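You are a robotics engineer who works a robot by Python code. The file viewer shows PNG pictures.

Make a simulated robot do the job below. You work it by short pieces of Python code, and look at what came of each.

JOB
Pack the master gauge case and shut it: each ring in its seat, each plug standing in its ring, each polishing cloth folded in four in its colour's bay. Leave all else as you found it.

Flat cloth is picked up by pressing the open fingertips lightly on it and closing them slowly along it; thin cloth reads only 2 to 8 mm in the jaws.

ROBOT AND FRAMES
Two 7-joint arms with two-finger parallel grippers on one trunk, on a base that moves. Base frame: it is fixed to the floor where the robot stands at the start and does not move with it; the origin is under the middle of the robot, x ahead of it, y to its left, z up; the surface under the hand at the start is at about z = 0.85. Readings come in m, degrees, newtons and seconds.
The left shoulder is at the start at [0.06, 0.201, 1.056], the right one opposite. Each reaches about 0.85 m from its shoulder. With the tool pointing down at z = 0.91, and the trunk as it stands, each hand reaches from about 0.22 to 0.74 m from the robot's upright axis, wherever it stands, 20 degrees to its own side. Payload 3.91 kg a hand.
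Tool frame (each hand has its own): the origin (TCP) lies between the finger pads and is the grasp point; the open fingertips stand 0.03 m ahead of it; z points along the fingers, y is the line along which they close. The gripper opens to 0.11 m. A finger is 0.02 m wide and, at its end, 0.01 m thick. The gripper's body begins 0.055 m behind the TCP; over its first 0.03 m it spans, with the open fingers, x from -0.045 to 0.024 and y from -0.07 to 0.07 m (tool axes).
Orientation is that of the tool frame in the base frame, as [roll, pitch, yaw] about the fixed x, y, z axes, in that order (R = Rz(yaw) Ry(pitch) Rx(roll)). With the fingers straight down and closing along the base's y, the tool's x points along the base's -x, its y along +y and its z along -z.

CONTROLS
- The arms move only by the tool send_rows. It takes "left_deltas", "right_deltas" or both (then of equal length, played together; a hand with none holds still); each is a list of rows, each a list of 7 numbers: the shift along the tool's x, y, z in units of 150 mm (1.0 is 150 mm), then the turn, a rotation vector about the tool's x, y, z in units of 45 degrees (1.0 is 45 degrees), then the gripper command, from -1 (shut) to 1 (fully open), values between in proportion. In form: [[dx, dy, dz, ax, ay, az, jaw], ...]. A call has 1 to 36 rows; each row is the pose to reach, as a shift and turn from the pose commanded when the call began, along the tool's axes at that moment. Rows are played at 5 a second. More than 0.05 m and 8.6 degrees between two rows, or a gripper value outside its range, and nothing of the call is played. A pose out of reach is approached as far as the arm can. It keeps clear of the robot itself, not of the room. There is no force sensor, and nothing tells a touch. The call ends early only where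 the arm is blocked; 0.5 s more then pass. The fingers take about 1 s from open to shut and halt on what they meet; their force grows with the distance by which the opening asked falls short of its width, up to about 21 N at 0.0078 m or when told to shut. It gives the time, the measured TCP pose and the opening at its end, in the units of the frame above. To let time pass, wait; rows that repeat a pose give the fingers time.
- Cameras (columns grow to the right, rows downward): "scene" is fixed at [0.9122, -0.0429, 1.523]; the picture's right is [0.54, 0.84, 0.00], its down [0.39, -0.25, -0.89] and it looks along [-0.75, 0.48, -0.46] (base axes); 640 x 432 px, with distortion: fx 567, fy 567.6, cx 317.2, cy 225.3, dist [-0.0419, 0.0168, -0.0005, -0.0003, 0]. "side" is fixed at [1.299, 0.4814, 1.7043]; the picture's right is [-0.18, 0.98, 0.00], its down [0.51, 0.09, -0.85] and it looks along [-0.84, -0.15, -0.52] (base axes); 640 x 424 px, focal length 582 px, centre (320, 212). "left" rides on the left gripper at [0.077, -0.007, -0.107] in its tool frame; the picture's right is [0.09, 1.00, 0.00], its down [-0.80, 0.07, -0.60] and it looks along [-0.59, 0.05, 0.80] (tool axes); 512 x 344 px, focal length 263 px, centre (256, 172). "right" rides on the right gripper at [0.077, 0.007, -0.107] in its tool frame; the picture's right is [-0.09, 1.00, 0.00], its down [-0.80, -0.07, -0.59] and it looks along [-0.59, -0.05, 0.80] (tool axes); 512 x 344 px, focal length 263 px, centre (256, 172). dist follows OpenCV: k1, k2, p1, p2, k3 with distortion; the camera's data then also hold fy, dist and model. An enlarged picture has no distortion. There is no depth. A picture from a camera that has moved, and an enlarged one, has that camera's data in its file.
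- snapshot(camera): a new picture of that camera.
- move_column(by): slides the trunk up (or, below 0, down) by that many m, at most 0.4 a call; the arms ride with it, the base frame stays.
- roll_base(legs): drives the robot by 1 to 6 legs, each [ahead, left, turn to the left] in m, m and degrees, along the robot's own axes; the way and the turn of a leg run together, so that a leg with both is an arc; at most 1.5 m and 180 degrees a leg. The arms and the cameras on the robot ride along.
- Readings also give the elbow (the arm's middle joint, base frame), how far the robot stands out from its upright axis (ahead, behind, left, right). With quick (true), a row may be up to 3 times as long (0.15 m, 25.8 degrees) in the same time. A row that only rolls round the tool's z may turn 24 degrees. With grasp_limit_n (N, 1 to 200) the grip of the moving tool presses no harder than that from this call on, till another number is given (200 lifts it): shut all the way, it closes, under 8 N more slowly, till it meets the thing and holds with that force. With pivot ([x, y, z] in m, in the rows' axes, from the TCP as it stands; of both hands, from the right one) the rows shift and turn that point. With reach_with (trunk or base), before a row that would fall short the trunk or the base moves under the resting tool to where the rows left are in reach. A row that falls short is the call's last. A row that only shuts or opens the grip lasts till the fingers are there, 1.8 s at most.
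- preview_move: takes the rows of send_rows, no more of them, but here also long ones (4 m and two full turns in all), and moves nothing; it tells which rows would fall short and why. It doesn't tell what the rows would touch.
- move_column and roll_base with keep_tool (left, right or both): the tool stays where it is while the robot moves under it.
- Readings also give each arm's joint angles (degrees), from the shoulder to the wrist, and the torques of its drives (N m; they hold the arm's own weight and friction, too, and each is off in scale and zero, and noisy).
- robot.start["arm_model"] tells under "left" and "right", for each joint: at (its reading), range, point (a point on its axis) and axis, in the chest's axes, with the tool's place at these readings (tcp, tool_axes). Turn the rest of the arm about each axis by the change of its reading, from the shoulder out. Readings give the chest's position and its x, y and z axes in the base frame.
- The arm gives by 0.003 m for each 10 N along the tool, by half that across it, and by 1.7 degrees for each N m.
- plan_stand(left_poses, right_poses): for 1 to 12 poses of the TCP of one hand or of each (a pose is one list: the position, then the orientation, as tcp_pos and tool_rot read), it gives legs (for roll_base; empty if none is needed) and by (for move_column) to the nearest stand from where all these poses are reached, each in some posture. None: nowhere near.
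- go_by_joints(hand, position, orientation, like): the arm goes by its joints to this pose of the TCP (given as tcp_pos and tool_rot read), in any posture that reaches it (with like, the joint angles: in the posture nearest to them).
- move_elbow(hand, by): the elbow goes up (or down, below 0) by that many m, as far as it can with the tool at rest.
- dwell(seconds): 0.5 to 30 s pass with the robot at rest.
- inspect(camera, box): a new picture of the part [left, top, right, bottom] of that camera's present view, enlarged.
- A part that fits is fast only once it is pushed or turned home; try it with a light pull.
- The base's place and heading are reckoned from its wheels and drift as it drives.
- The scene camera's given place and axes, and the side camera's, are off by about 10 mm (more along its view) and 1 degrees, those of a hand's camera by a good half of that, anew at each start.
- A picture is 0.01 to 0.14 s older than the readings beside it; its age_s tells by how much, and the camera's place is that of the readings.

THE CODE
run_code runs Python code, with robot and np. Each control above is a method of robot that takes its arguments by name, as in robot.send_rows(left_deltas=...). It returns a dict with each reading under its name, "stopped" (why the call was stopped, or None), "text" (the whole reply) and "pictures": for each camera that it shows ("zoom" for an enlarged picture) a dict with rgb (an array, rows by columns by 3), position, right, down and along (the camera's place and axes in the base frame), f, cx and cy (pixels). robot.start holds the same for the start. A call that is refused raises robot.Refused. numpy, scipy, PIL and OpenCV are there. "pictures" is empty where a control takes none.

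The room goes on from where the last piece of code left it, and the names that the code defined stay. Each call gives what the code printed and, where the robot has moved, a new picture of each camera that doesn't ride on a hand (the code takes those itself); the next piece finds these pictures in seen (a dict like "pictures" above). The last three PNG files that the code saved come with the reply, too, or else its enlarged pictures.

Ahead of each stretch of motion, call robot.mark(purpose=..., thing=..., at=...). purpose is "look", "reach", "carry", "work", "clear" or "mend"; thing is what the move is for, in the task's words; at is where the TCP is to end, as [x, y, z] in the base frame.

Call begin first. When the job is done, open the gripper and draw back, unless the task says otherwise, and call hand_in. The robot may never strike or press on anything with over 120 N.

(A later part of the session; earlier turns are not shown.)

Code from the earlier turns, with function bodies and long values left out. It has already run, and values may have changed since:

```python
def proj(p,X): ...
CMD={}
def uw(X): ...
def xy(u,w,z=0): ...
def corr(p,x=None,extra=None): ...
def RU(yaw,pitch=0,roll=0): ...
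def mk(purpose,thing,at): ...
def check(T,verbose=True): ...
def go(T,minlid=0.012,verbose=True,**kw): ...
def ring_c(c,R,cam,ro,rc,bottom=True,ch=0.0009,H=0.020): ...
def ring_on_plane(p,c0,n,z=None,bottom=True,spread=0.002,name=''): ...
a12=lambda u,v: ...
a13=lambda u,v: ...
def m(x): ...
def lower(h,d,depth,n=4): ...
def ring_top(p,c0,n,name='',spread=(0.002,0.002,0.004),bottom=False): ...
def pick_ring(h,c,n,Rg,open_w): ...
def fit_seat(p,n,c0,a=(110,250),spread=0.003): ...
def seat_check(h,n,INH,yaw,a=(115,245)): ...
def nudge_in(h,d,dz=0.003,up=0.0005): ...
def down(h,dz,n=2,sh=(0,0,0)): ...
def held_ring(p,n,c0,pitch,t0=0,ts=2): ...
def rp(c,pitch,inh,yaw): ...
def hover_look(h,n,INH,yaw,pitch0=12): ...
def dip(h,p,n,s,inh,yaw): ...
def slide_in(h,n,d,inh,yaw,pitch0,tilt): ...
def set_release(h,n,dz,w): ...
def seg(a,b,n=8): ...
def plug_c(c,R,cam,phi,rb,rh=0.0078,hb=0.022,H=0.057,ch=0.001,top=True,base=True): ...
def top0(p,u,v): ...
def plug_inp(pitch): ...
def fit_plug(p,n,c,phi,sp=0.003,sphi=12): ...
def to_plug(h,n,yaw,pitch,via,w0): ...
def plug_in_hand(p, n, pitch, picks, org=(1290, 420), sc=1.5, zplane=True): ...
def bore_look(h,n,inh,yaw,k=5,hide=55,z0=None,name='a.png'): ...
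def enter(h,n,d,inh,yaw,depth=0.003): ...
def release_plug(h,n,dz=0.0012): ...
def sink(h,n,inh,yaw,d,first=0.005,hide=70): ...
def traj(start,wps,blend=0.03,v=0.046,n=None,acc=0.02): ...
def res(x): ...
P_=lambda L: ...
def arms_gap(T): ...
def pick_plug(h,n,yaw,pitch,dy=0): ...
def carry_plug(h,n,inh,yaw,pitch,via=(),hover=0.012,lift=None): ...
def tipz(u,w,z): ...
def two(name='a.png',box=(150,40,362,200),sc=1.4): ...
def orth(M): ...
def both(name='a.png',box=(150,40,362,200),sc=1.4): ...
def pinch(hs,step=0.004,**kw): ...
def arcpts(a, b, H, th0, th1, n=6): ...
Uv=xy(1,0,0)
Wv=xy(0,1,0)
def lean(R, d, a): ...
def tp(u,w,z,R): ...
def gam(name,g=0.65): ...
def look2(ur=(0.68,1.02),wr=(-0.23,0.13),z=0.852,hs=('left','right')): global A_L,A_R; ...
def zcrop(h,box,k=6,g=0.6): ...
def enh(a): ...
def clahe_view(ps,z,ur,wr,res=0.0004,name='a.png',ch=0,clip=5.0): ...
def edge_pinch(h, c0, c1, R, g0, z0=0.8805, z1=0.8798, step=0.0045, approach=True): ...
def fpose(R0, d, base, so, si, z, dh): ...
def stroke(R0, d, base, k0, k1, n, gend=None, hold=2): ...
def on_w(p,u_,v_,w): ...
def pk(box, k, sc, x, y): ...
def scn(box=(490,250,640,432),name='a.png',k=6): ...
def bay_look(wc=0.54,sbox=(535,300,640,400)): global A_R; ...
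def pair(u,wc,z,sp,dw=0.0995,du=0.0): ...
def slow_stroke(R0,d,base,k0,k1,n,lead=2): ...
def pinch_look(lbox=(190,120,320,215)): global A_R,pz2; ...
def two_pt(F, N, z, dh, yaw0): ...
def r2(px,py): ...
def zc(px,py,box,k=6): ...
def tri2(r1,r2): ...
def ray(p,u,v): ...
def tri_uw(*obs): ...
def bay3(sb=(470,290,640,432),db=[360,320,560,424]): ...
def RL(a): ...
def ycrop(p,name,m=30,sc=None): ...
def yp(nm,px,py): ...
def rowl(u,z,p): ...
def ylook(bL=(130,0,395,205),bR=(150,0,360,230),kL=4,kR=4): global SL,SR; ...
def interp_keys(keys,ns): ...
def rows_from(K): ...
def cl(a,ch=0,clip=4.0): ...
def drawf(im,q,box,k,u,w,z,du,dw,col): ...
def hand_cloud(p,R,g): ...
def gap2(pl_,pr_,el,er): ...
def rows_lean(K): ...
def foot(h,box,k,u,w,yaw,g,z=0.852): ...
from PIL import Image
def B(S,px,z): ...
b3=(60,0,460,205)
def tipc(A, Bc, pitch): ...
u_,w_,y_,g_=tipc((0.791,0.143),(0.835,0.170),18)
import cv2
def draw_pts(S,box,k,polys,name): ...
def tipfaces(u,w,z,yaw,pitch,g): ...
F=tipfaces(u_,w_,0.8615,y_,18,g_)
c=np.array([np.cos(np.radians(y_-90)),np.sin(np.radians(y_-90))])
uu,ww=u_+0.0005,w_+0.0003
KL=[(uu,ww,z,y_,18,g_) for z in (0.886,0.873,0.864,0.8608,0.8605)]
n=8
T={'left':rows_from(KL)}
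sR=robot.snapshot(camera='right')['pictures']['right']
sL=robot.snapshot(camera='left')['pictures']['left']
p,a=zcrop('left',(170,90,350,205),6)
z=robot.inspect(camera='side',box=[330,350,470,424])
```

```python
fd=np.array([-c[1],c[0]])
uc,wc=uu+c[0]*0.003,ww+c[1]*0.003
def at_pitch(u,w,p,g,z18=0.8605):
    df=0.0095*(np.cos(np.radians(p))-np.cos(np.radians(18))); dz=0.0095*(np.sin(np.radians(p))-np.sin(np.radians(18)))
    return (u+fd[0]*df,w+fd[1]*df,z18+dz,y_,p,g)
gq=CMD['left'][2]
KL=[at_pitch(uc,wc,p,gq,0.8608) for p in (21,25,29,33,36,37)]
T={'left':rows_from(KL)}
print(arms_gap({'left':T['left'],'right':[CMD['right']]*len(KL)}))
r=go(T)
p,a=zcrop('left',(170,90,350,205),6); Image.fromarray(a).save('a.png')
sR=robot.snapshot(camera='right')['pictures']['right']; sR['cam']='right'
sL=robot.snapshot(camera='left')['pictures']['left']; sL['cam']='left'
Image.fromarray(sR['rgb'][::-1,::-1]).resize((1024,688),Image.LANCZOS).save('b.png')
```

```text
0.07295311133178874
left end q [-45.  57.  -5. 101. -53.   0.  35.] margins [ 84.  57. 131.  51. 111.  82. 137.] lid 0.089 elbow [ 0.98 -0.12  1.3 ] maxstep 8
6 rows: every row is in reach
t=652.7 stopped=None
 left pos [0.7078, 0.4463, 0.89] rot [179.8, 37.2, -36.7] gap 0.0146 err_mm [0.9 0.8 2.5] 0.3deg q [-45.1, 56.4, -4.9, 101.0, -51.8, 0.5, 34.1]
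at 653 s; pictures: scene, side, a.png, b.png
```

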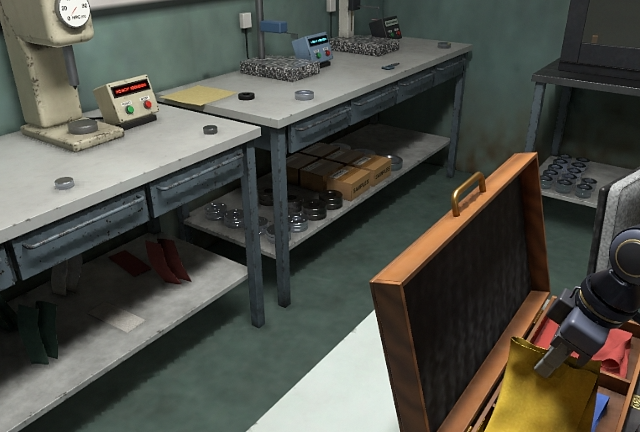

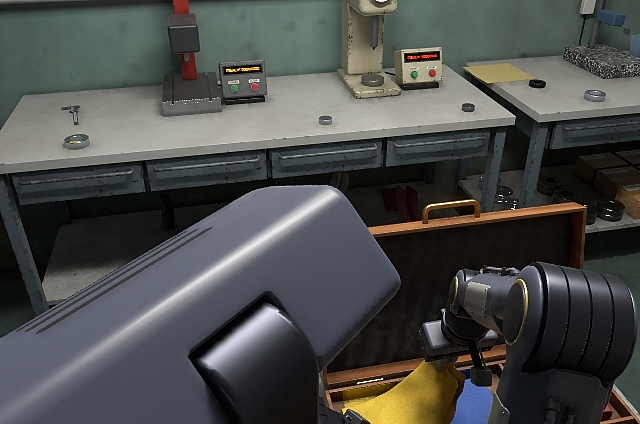

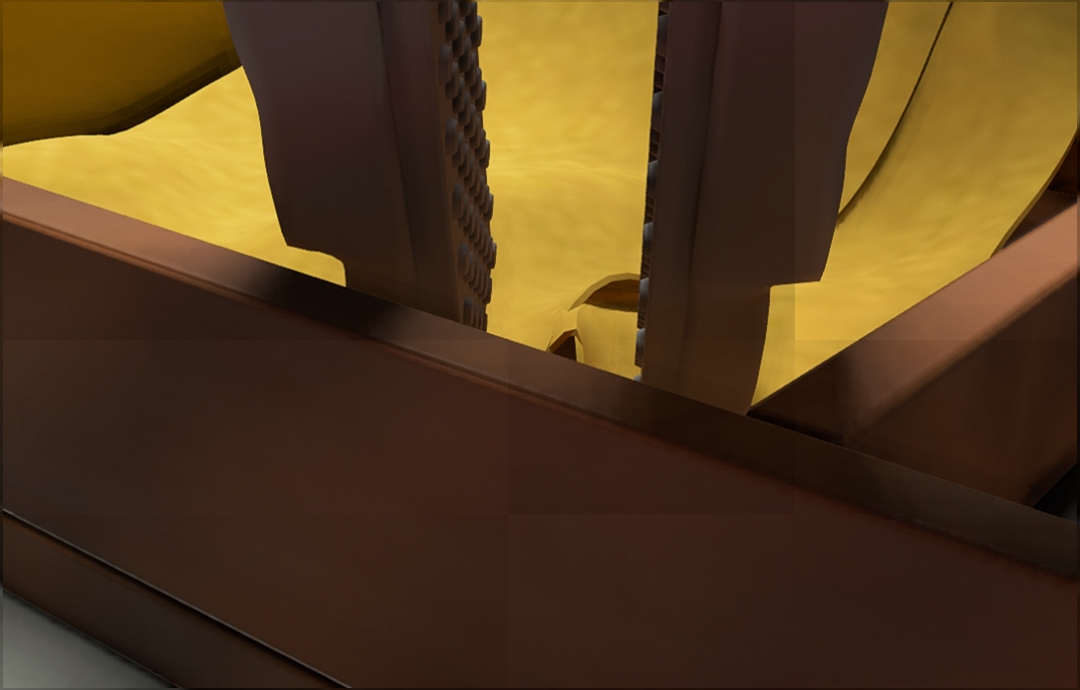

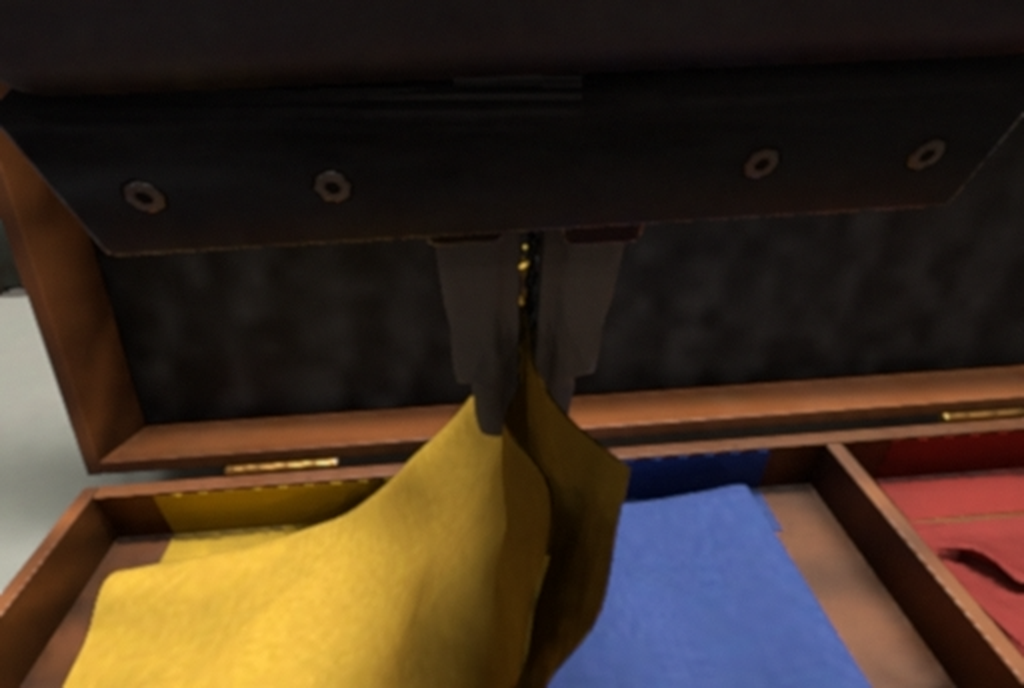

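```python
mk('clear','yellow cloth',xy(0.80,0.12,0.95))
k0=at_pitch(uc,wc,37,gq,0.8608)
gq2=0.015
KL=list(interp_keys([(k0[0],k0[1],k0[2],y_,37,gq),(k0[0],k0[1],0.874,y_,36,gq),(0.81,0.158,0.90,119,27,gq),(0.80,0.14,0.925,112,16,gq)],[2,3,3]))
T={'left':rows_from(KL)}
print(arms_gap({'left':T['left'],'right':[CMD['right']]*len(KL)}))
r=go(T)
p,a=zcrop('left',(100,0,400,205),4); Image.fromarray(a).save('a.png')
sR=robot.snapshot(camera='right')['pictures']['right']; sR['cam']='right'
sL=robot.snapshot(camera='left')['pictures']['left']; sL['cam']='left'
Image.fromarray(sR['rgb'][::-1,::-1]).resize((1024,688),Image.LANCZOS).save('b.png')
```

```text
0.06525018325355417
left end q [-25.  57.  28.  81. -41.  51.   1.] margins [ 86.  61. 119.  51. 111.  64. 138.] lid 0.087 elbow [ 0.93 -0.19  1.27] maxstep 9
8 rows: every row is in reach
t=654.7 stopped=None
 left pos [0.6942, 0.4244, 0.9551] rot [-179.9, 15.8, -46.2] gap 0.0117 err_mm [-0.8  0.9  1.3] 0.3deg q [-25.3, 57.2, 28.2, 80.8, -41.5, 52.1, 1.5]
at 655 s; pictures: scene, side, a.png, b.png
```

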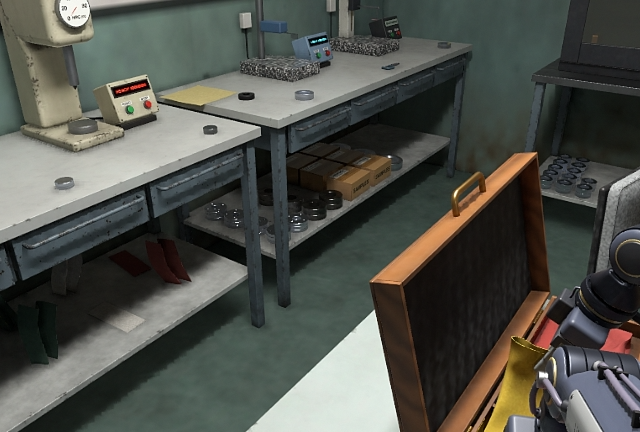

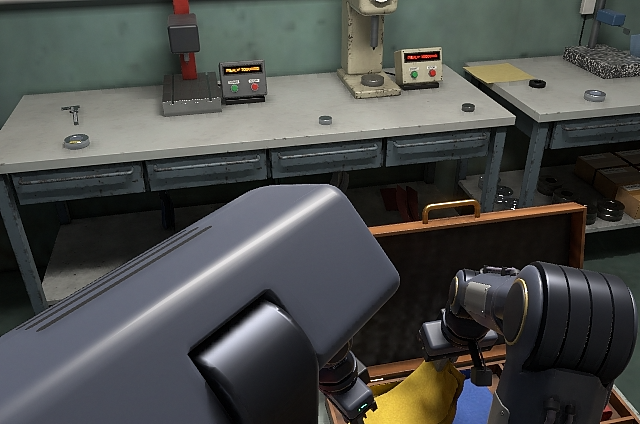

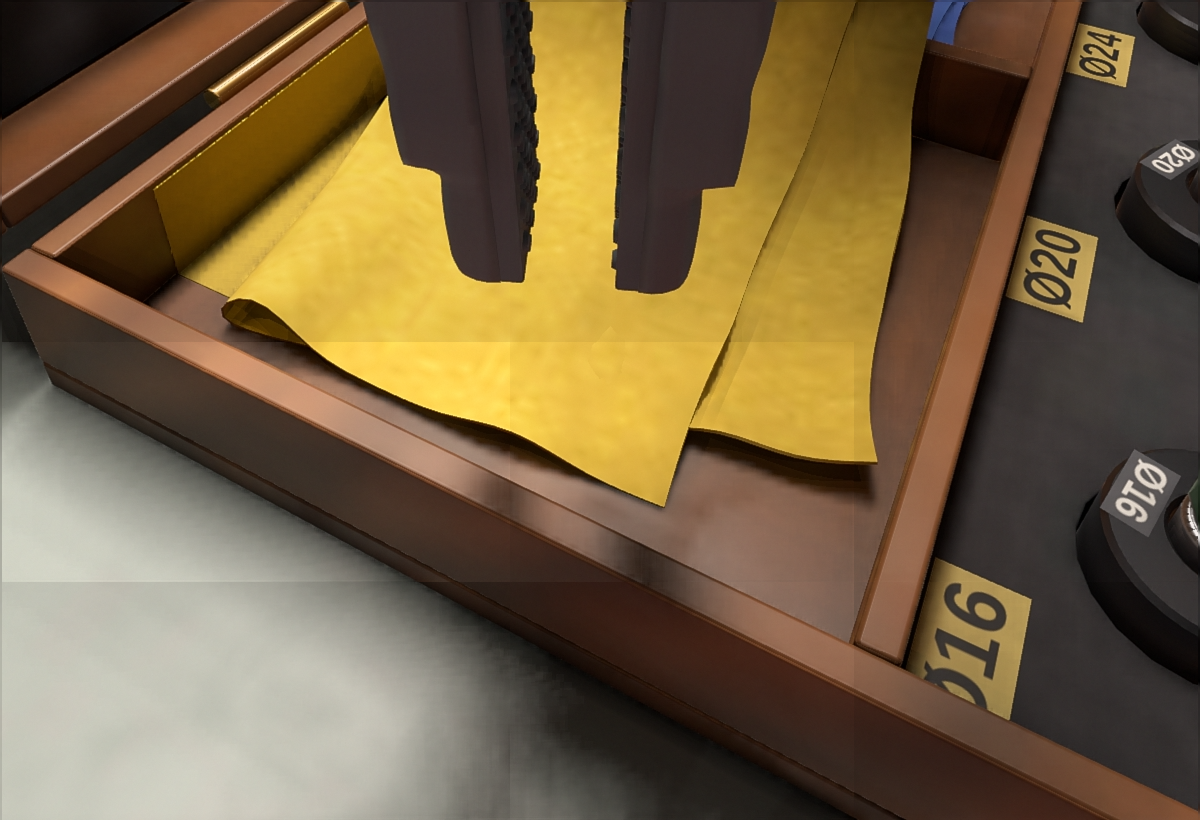

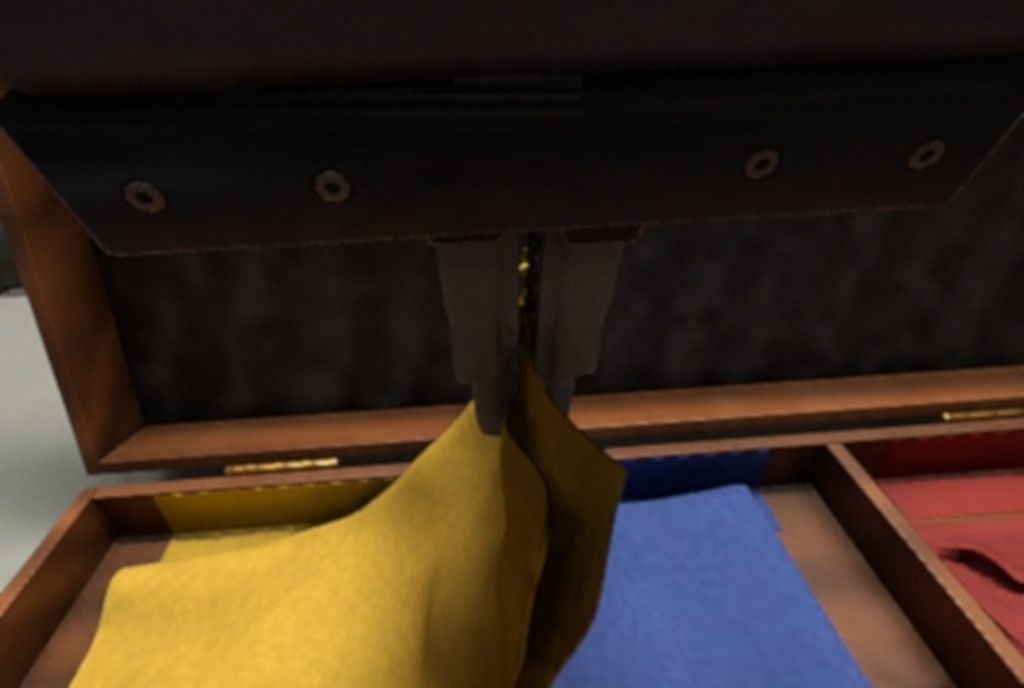

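```python
b4=(100,0,400,205)
for nm,px,z in [('R corner',(877,463),0.864),('R/L cross',(689,428),0.860),('L corner',(664,507),0.859),('spine end',(222,310),0.863),('R edge',(905,210),0.86),('L edge',(790,185),0.861),('spine mid',(388,97),0.865)]:
    print(nm,B(sL,zc(*px,b4,4),z))
p,a=zcrop('left',(310,95,370,145),6); Image.fromarray(a).resize((1080,900),Image.LANCZOS).save('a.png')
```

```text
R corner [0.8509 0.1695 0.864 ]
R/L cross [0.8153 0.1634 0.86  ]
L corner [0.8175 0.1453 0.859 ]
spine end [0.7141 0.143  0.863 ]
R edge [0.8391 0.2501 0.86  ]
L edge [0.8107 0.2446 0.861 ]
spine mid [0.7019 0.2237 0.865 ]
at 655 s; pictures: a.png
```

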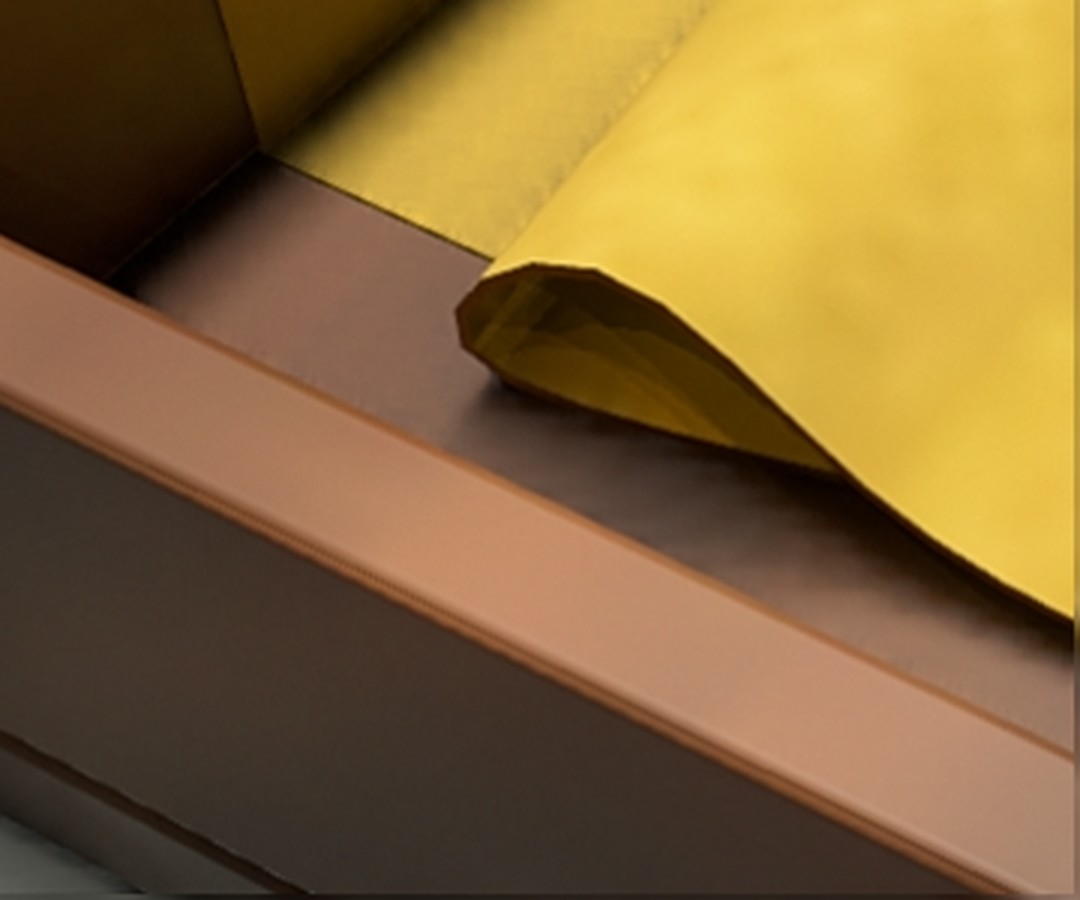

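```python
mk('mend','yellow cloth',xy(0.836,0.174,0.889))
KL=list(interp_keys([(0.80,0.14,0.925,112,16,gq),(0.826,0.176,0.905,98,21,0),(0.835,0.186,0.878,92,24,0),(0.835,0.187,0.8605,92,24,0)],[3,3,3]))
T={'left':rows_from(KL)}
print(arms_gap({'left':T['left'],'right':[CMD['right']]*len(KL)}))
r=go(T)
p,a=zcrop('left',b4,4); Image.fromarray(a).save('a.png')
def rtop(name='b.png'):
    p,a=zcrop('right',(170,50,330,215),6); Image.fromarray(a).save(name)
rtop()
scn((490,300,620,400),'c.png',6)
```

```text
0.053040796734499546
left end q [-21.  67.  32.  84. -47.  39. -14.] margins [104.  51. 113.  68. 117.  66. 158.] lid 0.097 elbow [ 0.89 -0.18  1.22] maxstep 4
9 rows: every row is in reach
t=656.9 stopped=None
 left pos [0.7091, 0.4747, 0.8919] rot [180.0, 24.4, -65.8] gap 0.0000 err_mm [-0.  -0.3  4. ] 0.4deg q [-21.1, 66.7, 33.3, 84.1, -47.2, 39.1, -13.3]
at 657 s; pictures: scene, side, a.png, b.png, c.png
```

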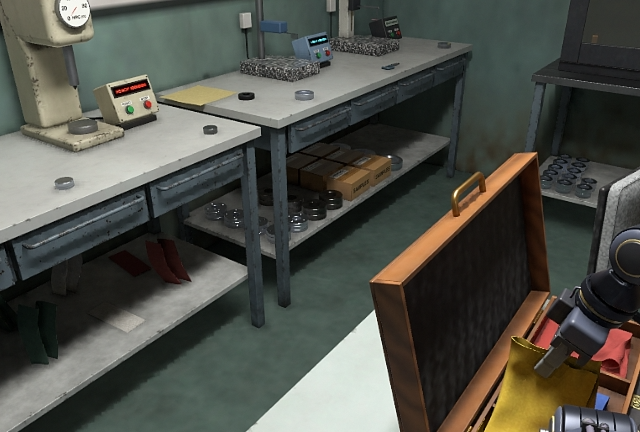

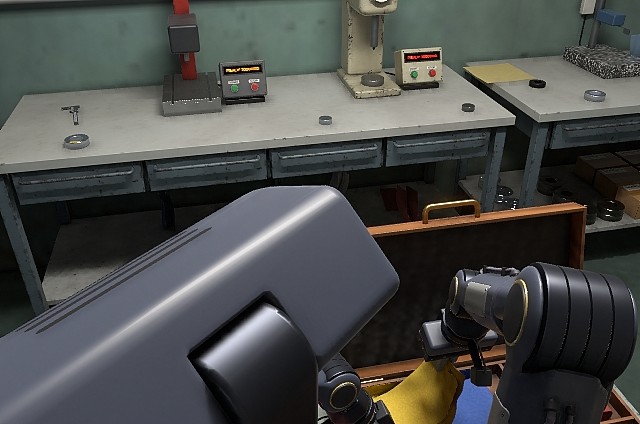

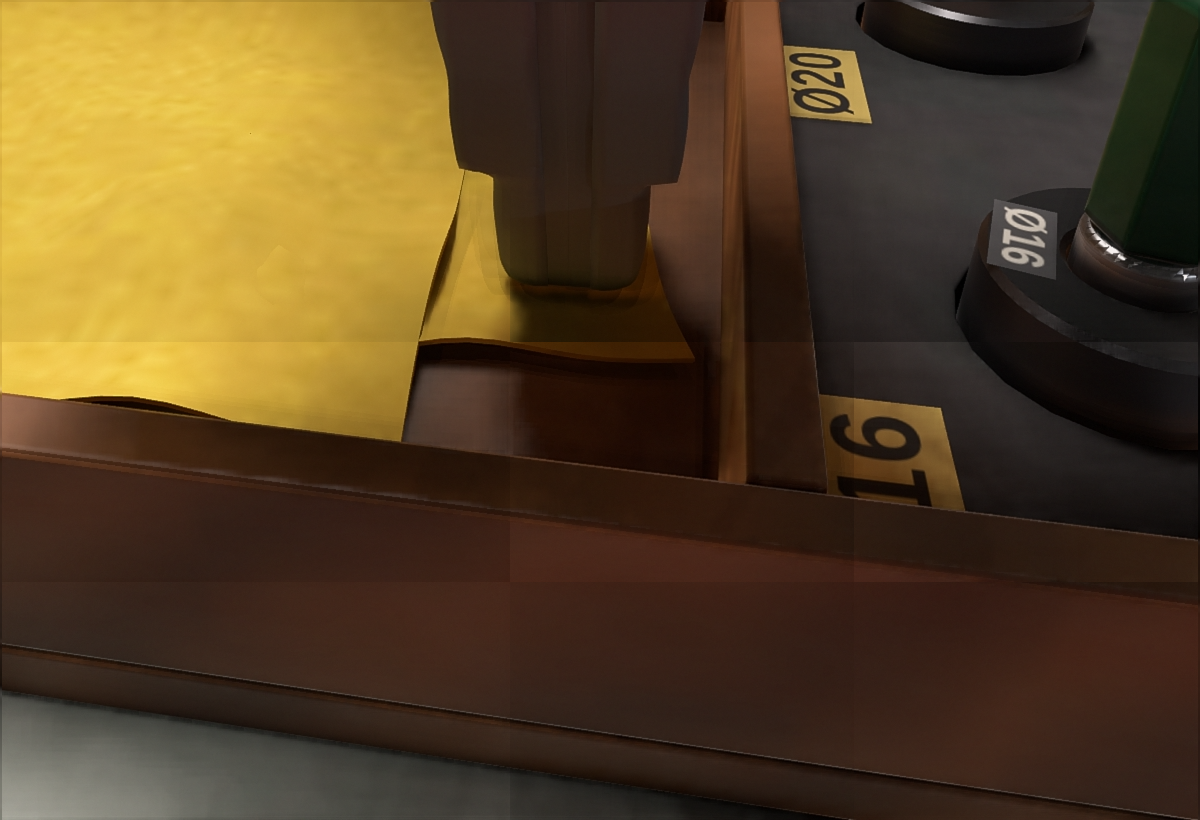

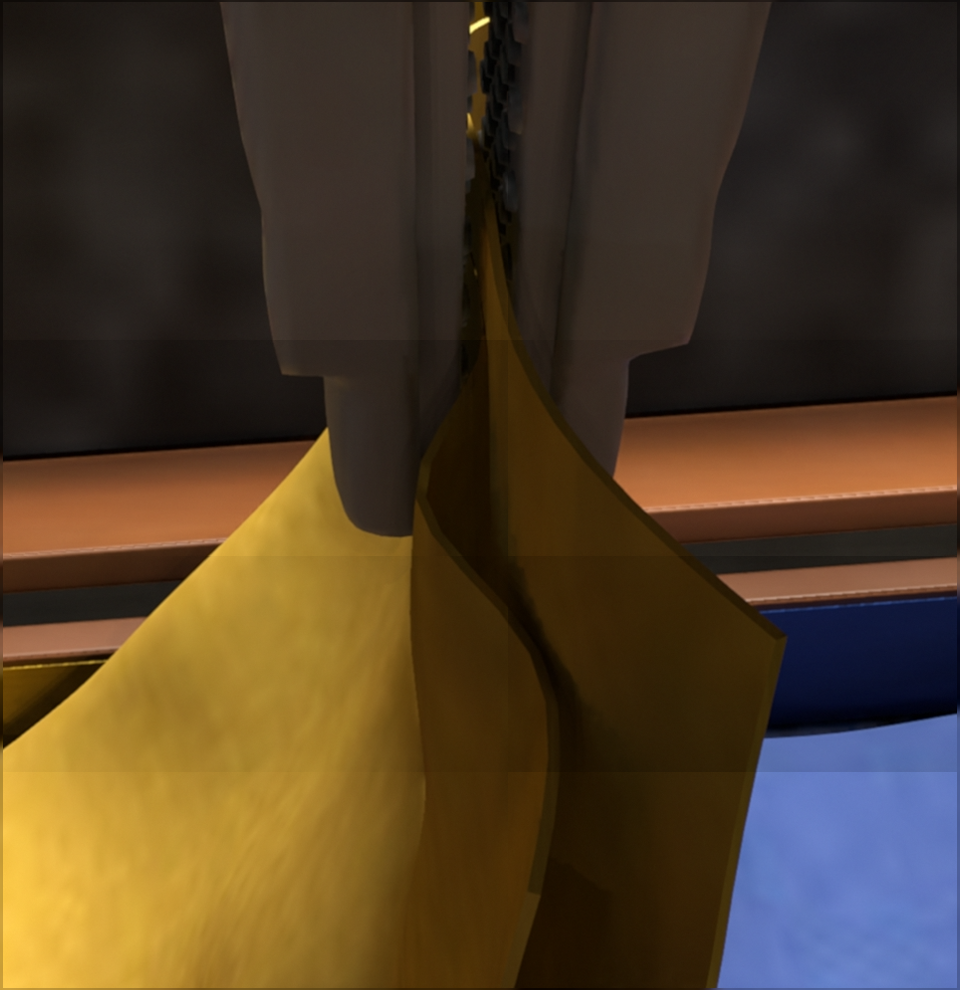

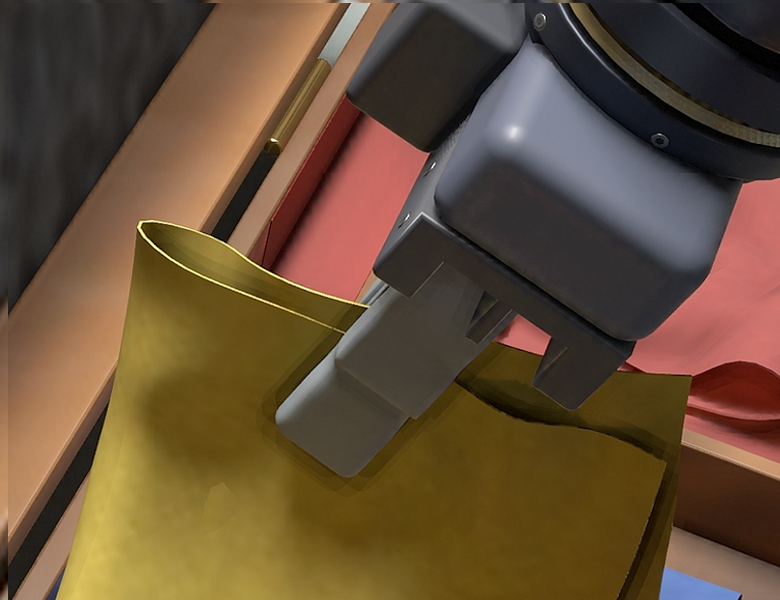

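```python
mk('mend','yellow cloth',xy(0.76,0.355,0.995))
KR=interp_keys([(0.748,0.308,0.965,180,21,0),(0.748,0.33,0.966,180,21,0),(0.748,0.345,0.967,180,21,0)],[3,3])
T={'right':rows_from(KR)}
r=go(T,grasp_limit_n=1.5)
p,a=zcrop('left',b4,4); Image.fromarray(a).save('a.png')
rtop()
scn((490,290,620,390),'c.png',6)
```

```text
right end q [ -7.  20. -32.  98.   2.  37. -28.] margins [117.  98. 114.  51. 162.  78. 144.] lid 0.084 elbow [1.08 0.26 1.36] maxstep 1
6 rows: every row is in reach
t=658.4 stopped=None
 right pos [0.5735, 0.6037, 0.9948] rot [179.9, 21.0, 21.8] gap 0.0029 err_mm [-0.8 -0.4 -0.2] 0.2deg q [-6.2, 20.2, -31.9, 97.8, 2.3, 37.8, -28.0]
at 659 s; pictures: scene, side, a.png, b.png, c.png
```

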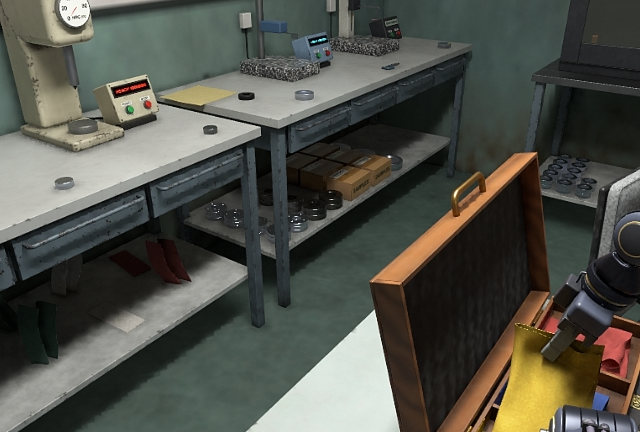

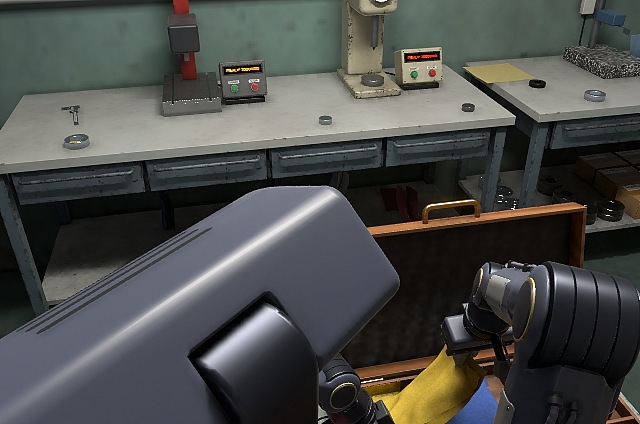

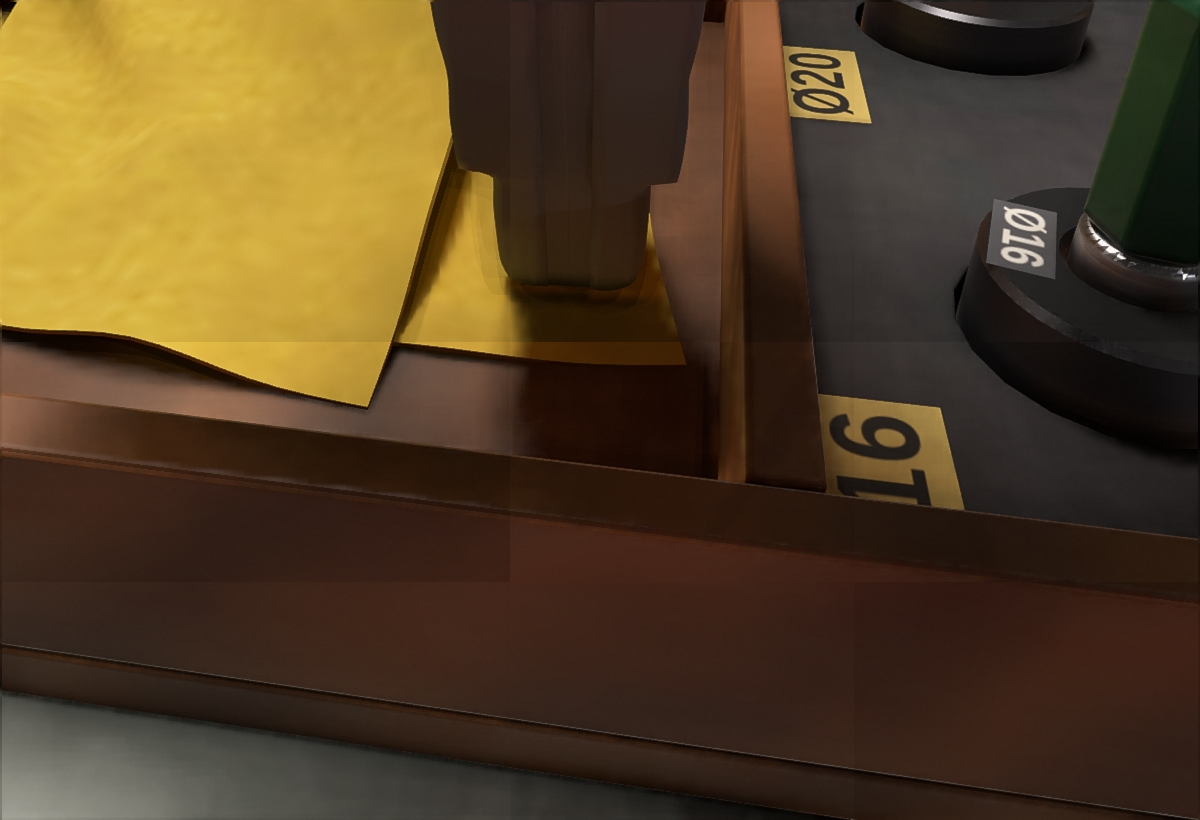

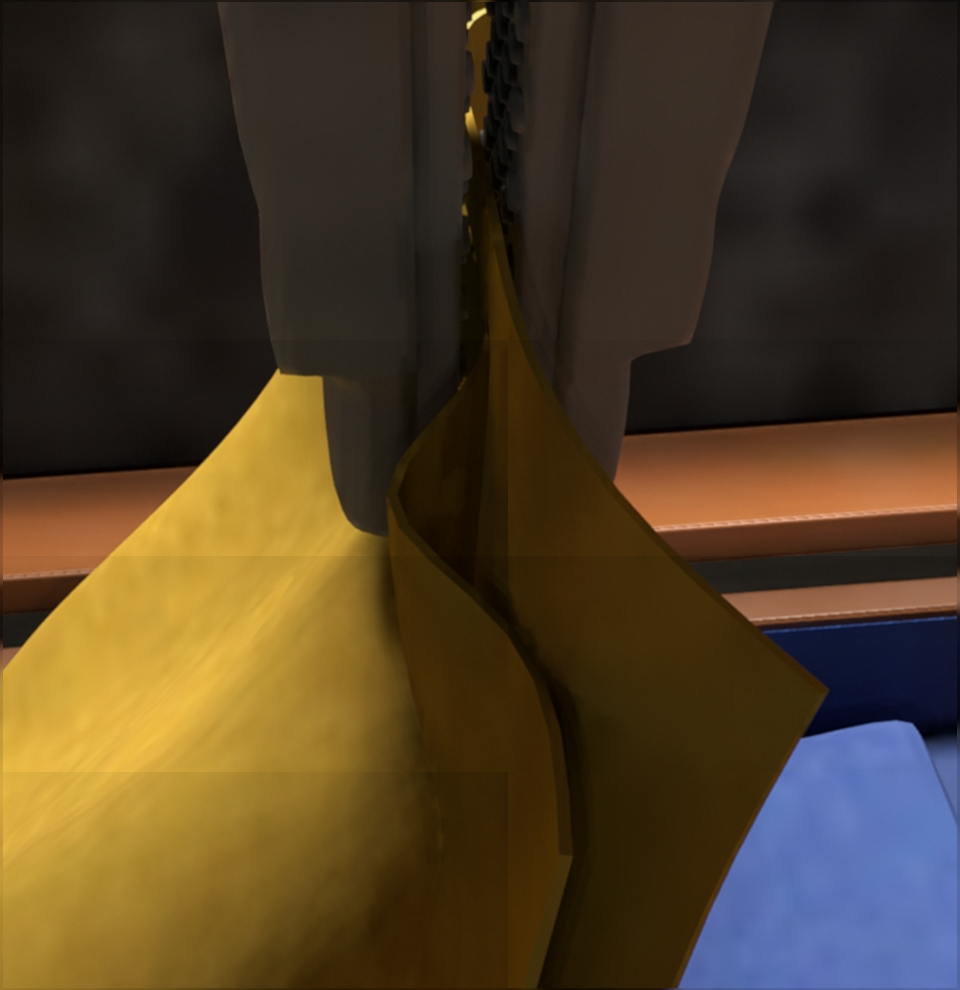

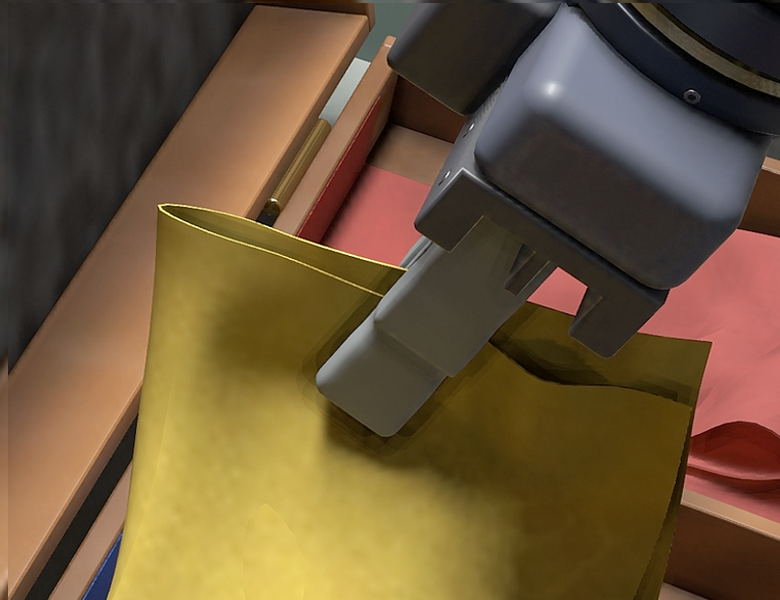

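```python
KR=[(0.748,0.345+0.014*s,0.967+0.001*s,180,21,0) for s in (0.25,0.5,0.75,1.0)]
T={'right':rows_from(KR)}
r=go(T)
p,a=zcrop('left',b4,4); Image.fromarray(a).save('a.png')
rtop()
scn((490,290,620,390),'c.png',6)
```

```text
right end q [ -4.  21. -31.  96.   3.  38. -30.] margins [123.  97. 115.  54. 161.  77. 142.] lid 0.085 elbow [1.08 0.26 1.36] maxstep 1
4 rows: every row is in reach
t=659.8 stopped=None
 right pos [0.5687, 0.6185, 0.9956] rot [179.8, 20.9, 21.8] gap 0.0026 err_mm [-0.3  1.4 -0.4] 0.2deg q [-3.4, 20.4, -31.2, 96.2, 3.7, 38.9, -30.9]
at 660 s; pictures: scene, side, a.png, b.png, c.png
```

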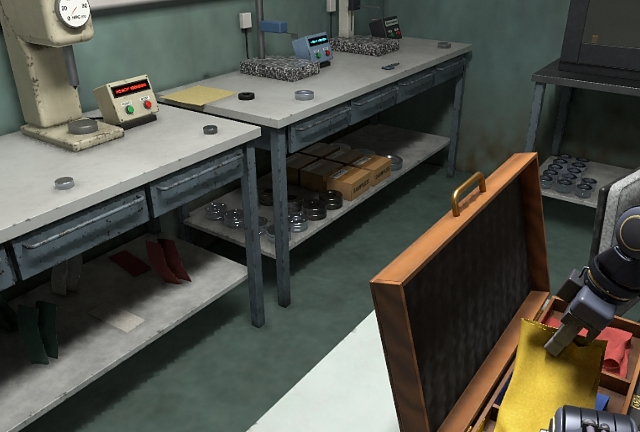

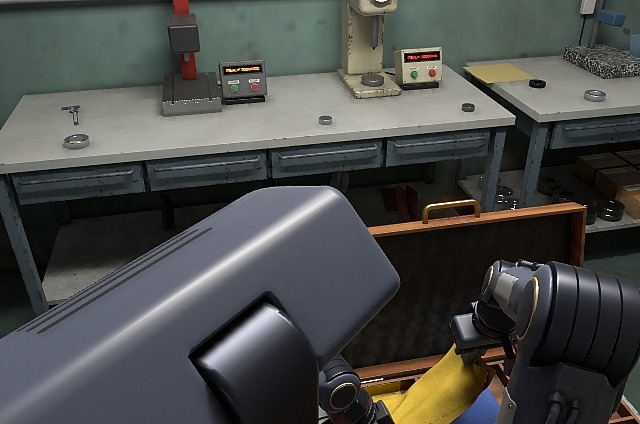

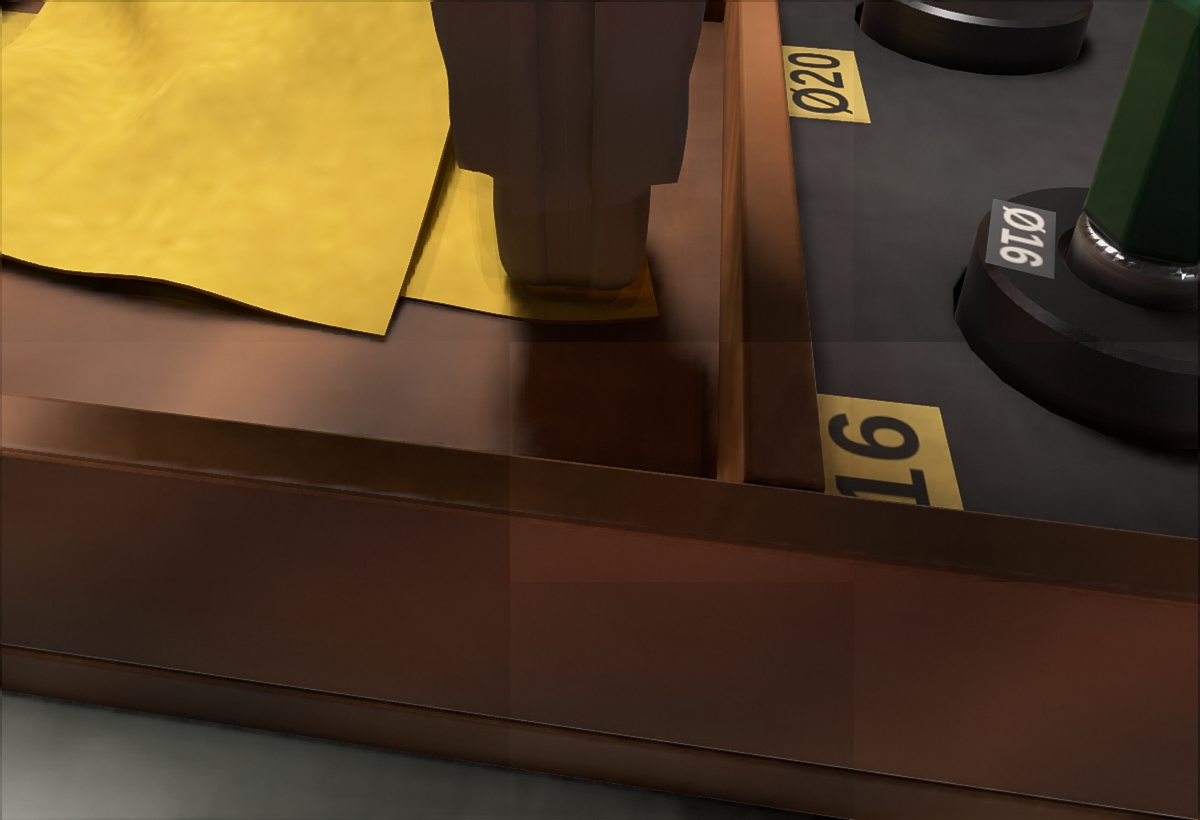

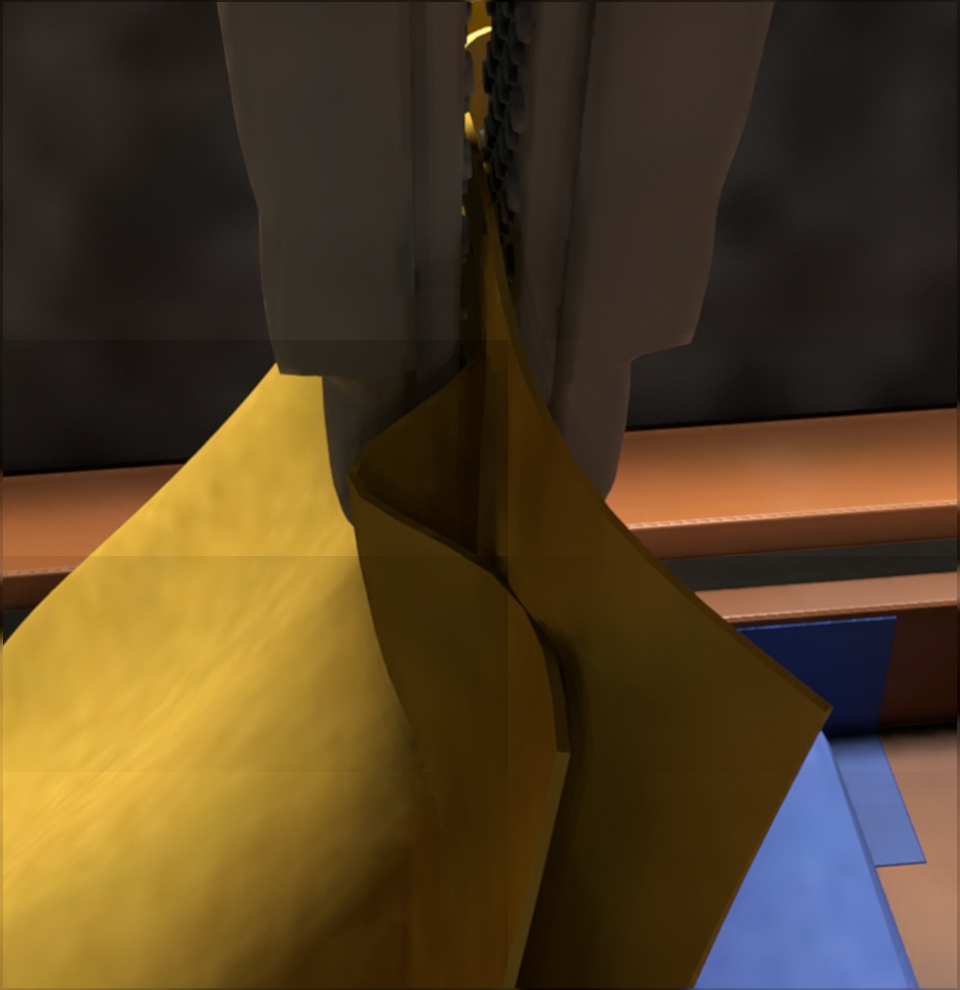

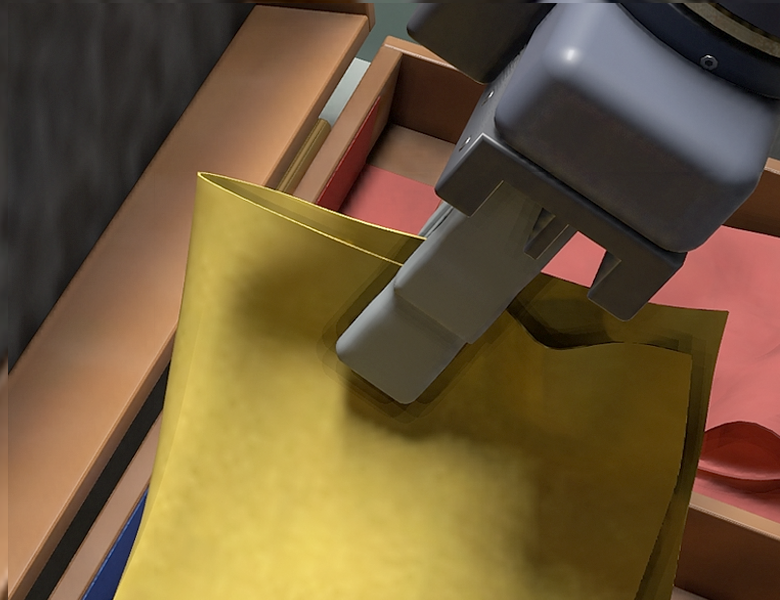

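```python
def rowsRL(K): return [(tp(k[0],k[1],k[2],RL(k[3])),RL(k[3]),float(k[4])) for k in K]
KR=interp_keys([(0.748,0.359,0.968,0,0),(0.748,0.335,0.966,18,0),(0.748,0.322,0.965,42,0)],[4,6])
def pinpose(wc,p,dz,u=0.835): return (u,wc+0.0095*np.cos(np.radians(p)),0.8598+0.0095*np.sin(np.radians(p))-dz,92,p,0)
KL=[pinpose(0.178,p,0.003) for p in (21,16,11,6,3)]+[pinpose(w,3,0.003) for w in (0.174,0.168,0.162)]+[pinpose(0.160,3,0.004),pinpose(0.160,3,0.0065)]
T={'left':rows_from(KL),'right':rowsRL(KR)}
print(arms_gap(T)); ok,o=check(T); print(np.round(o['right'][2]))
```

```text
-0.0663365912908632
left end q [-31.  72.  29.  70. -45.  64. -14.] margins [ 96.  44. 114.  63. 117.  49. 158.] lid 0.101 elbow [ 0.91 -0.12  1.21] maxstep 6
right end q [-52.  50. -71. 111. -34.  20.  20.] margins [ 77.  68.  76.  41. 130.  80. 149.] lid 0.082 elbow [1.03 0.04 1.33] maxstep 7
10 rows: right hand would fall short: row 8, 9, 10 (row 8: the arm would meet the other arm; short by 0.006 m and 5.0 degrees; another posture of the arm reaches the last pose; with reach_with the robot looks for a place from which the rows are in reach)
[[-10.  21. -35.  99.  -4.  35. -23.]
 [-17.  22. -40. 102. -11.  32. -16.]
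 [-24.  23. -45. 104. -17.  30.  -9.]
 [-30.  25. -50. 105. -22.  28.  -3.]
 [-36.  29. -54. 107. -26.  26.   2.]
 [-41.  32. -59. 108. -29.  25.   7.]
 [-45.  36. -63. 109. -31.  23.  11.]
 [-48.  41. -66. 110. -33.  22.  14.]
 [-50.  46. -69. 111. -34.  21.  17.]
 [-52.  50. -71. 111. -34.  20.  20.]]
at 660 s; pictures: scene, side
```

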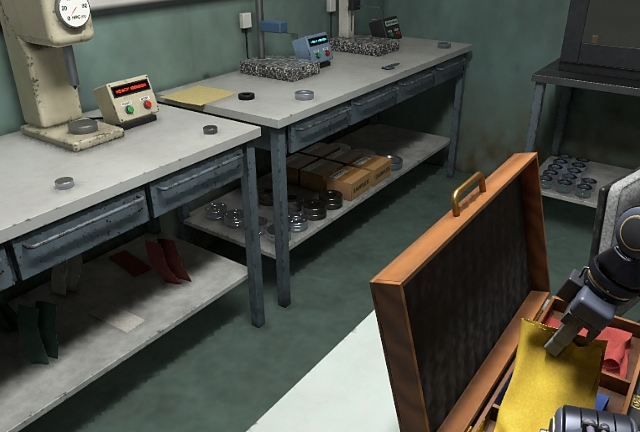

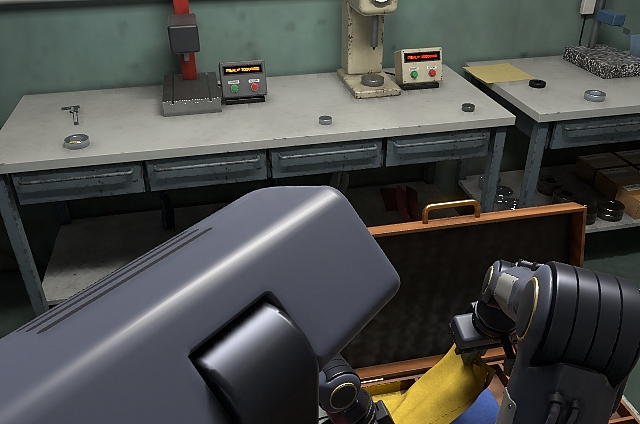

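```python
print([np.round([RL(a)[:,2]@Uv,RL(a)[:,2]@Wv,RL(a)[2,2]],2) for a in (0,35,-42)])
KR=interp_keys([(0.748,0.359,0.968,0,0),(0.748,0.335,0.966,-18,0),(0.748,0.322,0.965,-42,0)],[4,6])
T={'left':rows_from(KL),'right':rowsRL(KR)}
print(arms_gap(T)); ok,o=check(T); print(np.round(o['right'][2]))
```

```text
[array([-0.36,  0.  , -0.93]), array([-0.36,  0.54, -0.76]), array([-0.36, -0.62, -0.69])]
0.06434219532092175
left end q [-31.  72.  29.  70. -45.  64. -14.] margins [ 96.  44. 114.  63. 117.  49. 158.] lid 0.101 elbow [ 0.91 -0.12  1.21] maxstep 6
right end q [ 24.  30. -16.  84.  41.  69. -51.] margins [105.  88. 118.  57. 123.  46. 121.] lid 0.082 elbow [1.04 0.33 1.31] maxstep 5
10 rows: every row is in reach
[[ -0.  21. -29.  95.   9.  41. -34.]
 [  3.  21. -26.  94.  13.  44. -37.]
 [  6.  22. -24.  93.  18.  47. -40.]
 [  9.  22. -23.  92.  22.  50. -43.]
 [ 12.  23. -21.  91.  26.  53. -45.]
 [ 15.  24. -20.  90.  30.  56. -47.]
 [ 17.  26. -19.  88.  33.  60. -48.]
 [ 20.  27. -18.  87.  36.  63. -49.]
 [ 22.  28. -17.  86.  38.  66. -50.]
 [ 24.  30. -16.  84.  41.  69. -51.]]
at 660 s; pictures: scene, side
```

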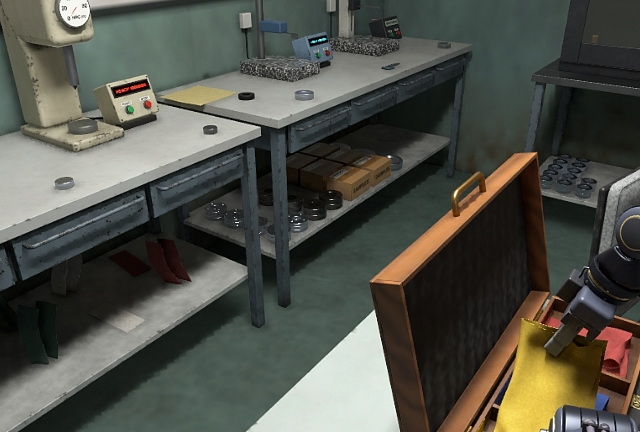

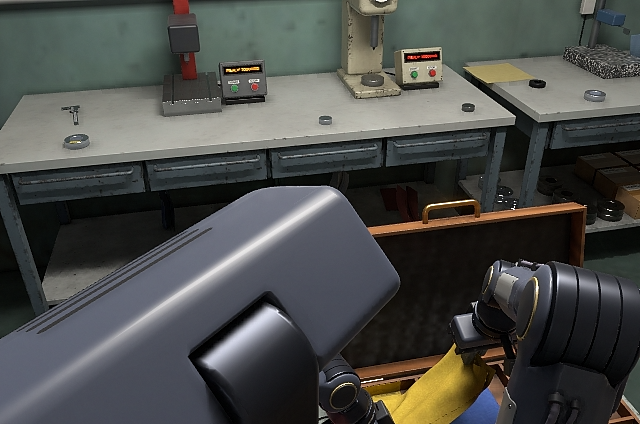

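```python
r=go(T)
p,a=zcrop('left',b4,4); Image.fromarray(a).save('a.png')
rtop()
z=robot.inspect(camera='side',box=[380,330,520,424]); Image.fromarray(z['pictures']['zoom']['rgb']).resize((1280,848),Image.LANCZOS).save('c.png')
```

```text
left end q [-31.  72.  29.  70. -45.  64. -14.] margins [ 96.  44. 114.  63. 117.  49. 158.] lid 0.101 elbow [ 0.91 -0.12  1.21] maxstep 6
right end q [ 24.  30. -16.  84.  41.  69. -51.] margins [105.  88. 118.  57. 123.  46. 121.] lid 0.082 elbow [1.04 0.33 1.31] maxstep 5
10 rows: every row is in reach
t=662.4 stopped=None
 left pos [0.7102, 0.47, 0.8903] rot [-179.9, 3.3, -65.8] gap 0.0000 err_mm [-1.1  1.5  6.5] 0.4deg q [-32.0, 71.2, 28.5, 69.3, -44.2, 64.1, -14.0]
 right pos [0.5749, 0.6001, 0.9859] rot [135.9, 15.5, 7.5] gap 0.0026 err_mm [-1.  -0.1  0.1] 0.2deg q [24.7, 29.5, -15.8, 84.2, 40.4, 69.4, -51.0]
at 662 s; pictures: scene, side, a.png, b.png, c.png
```

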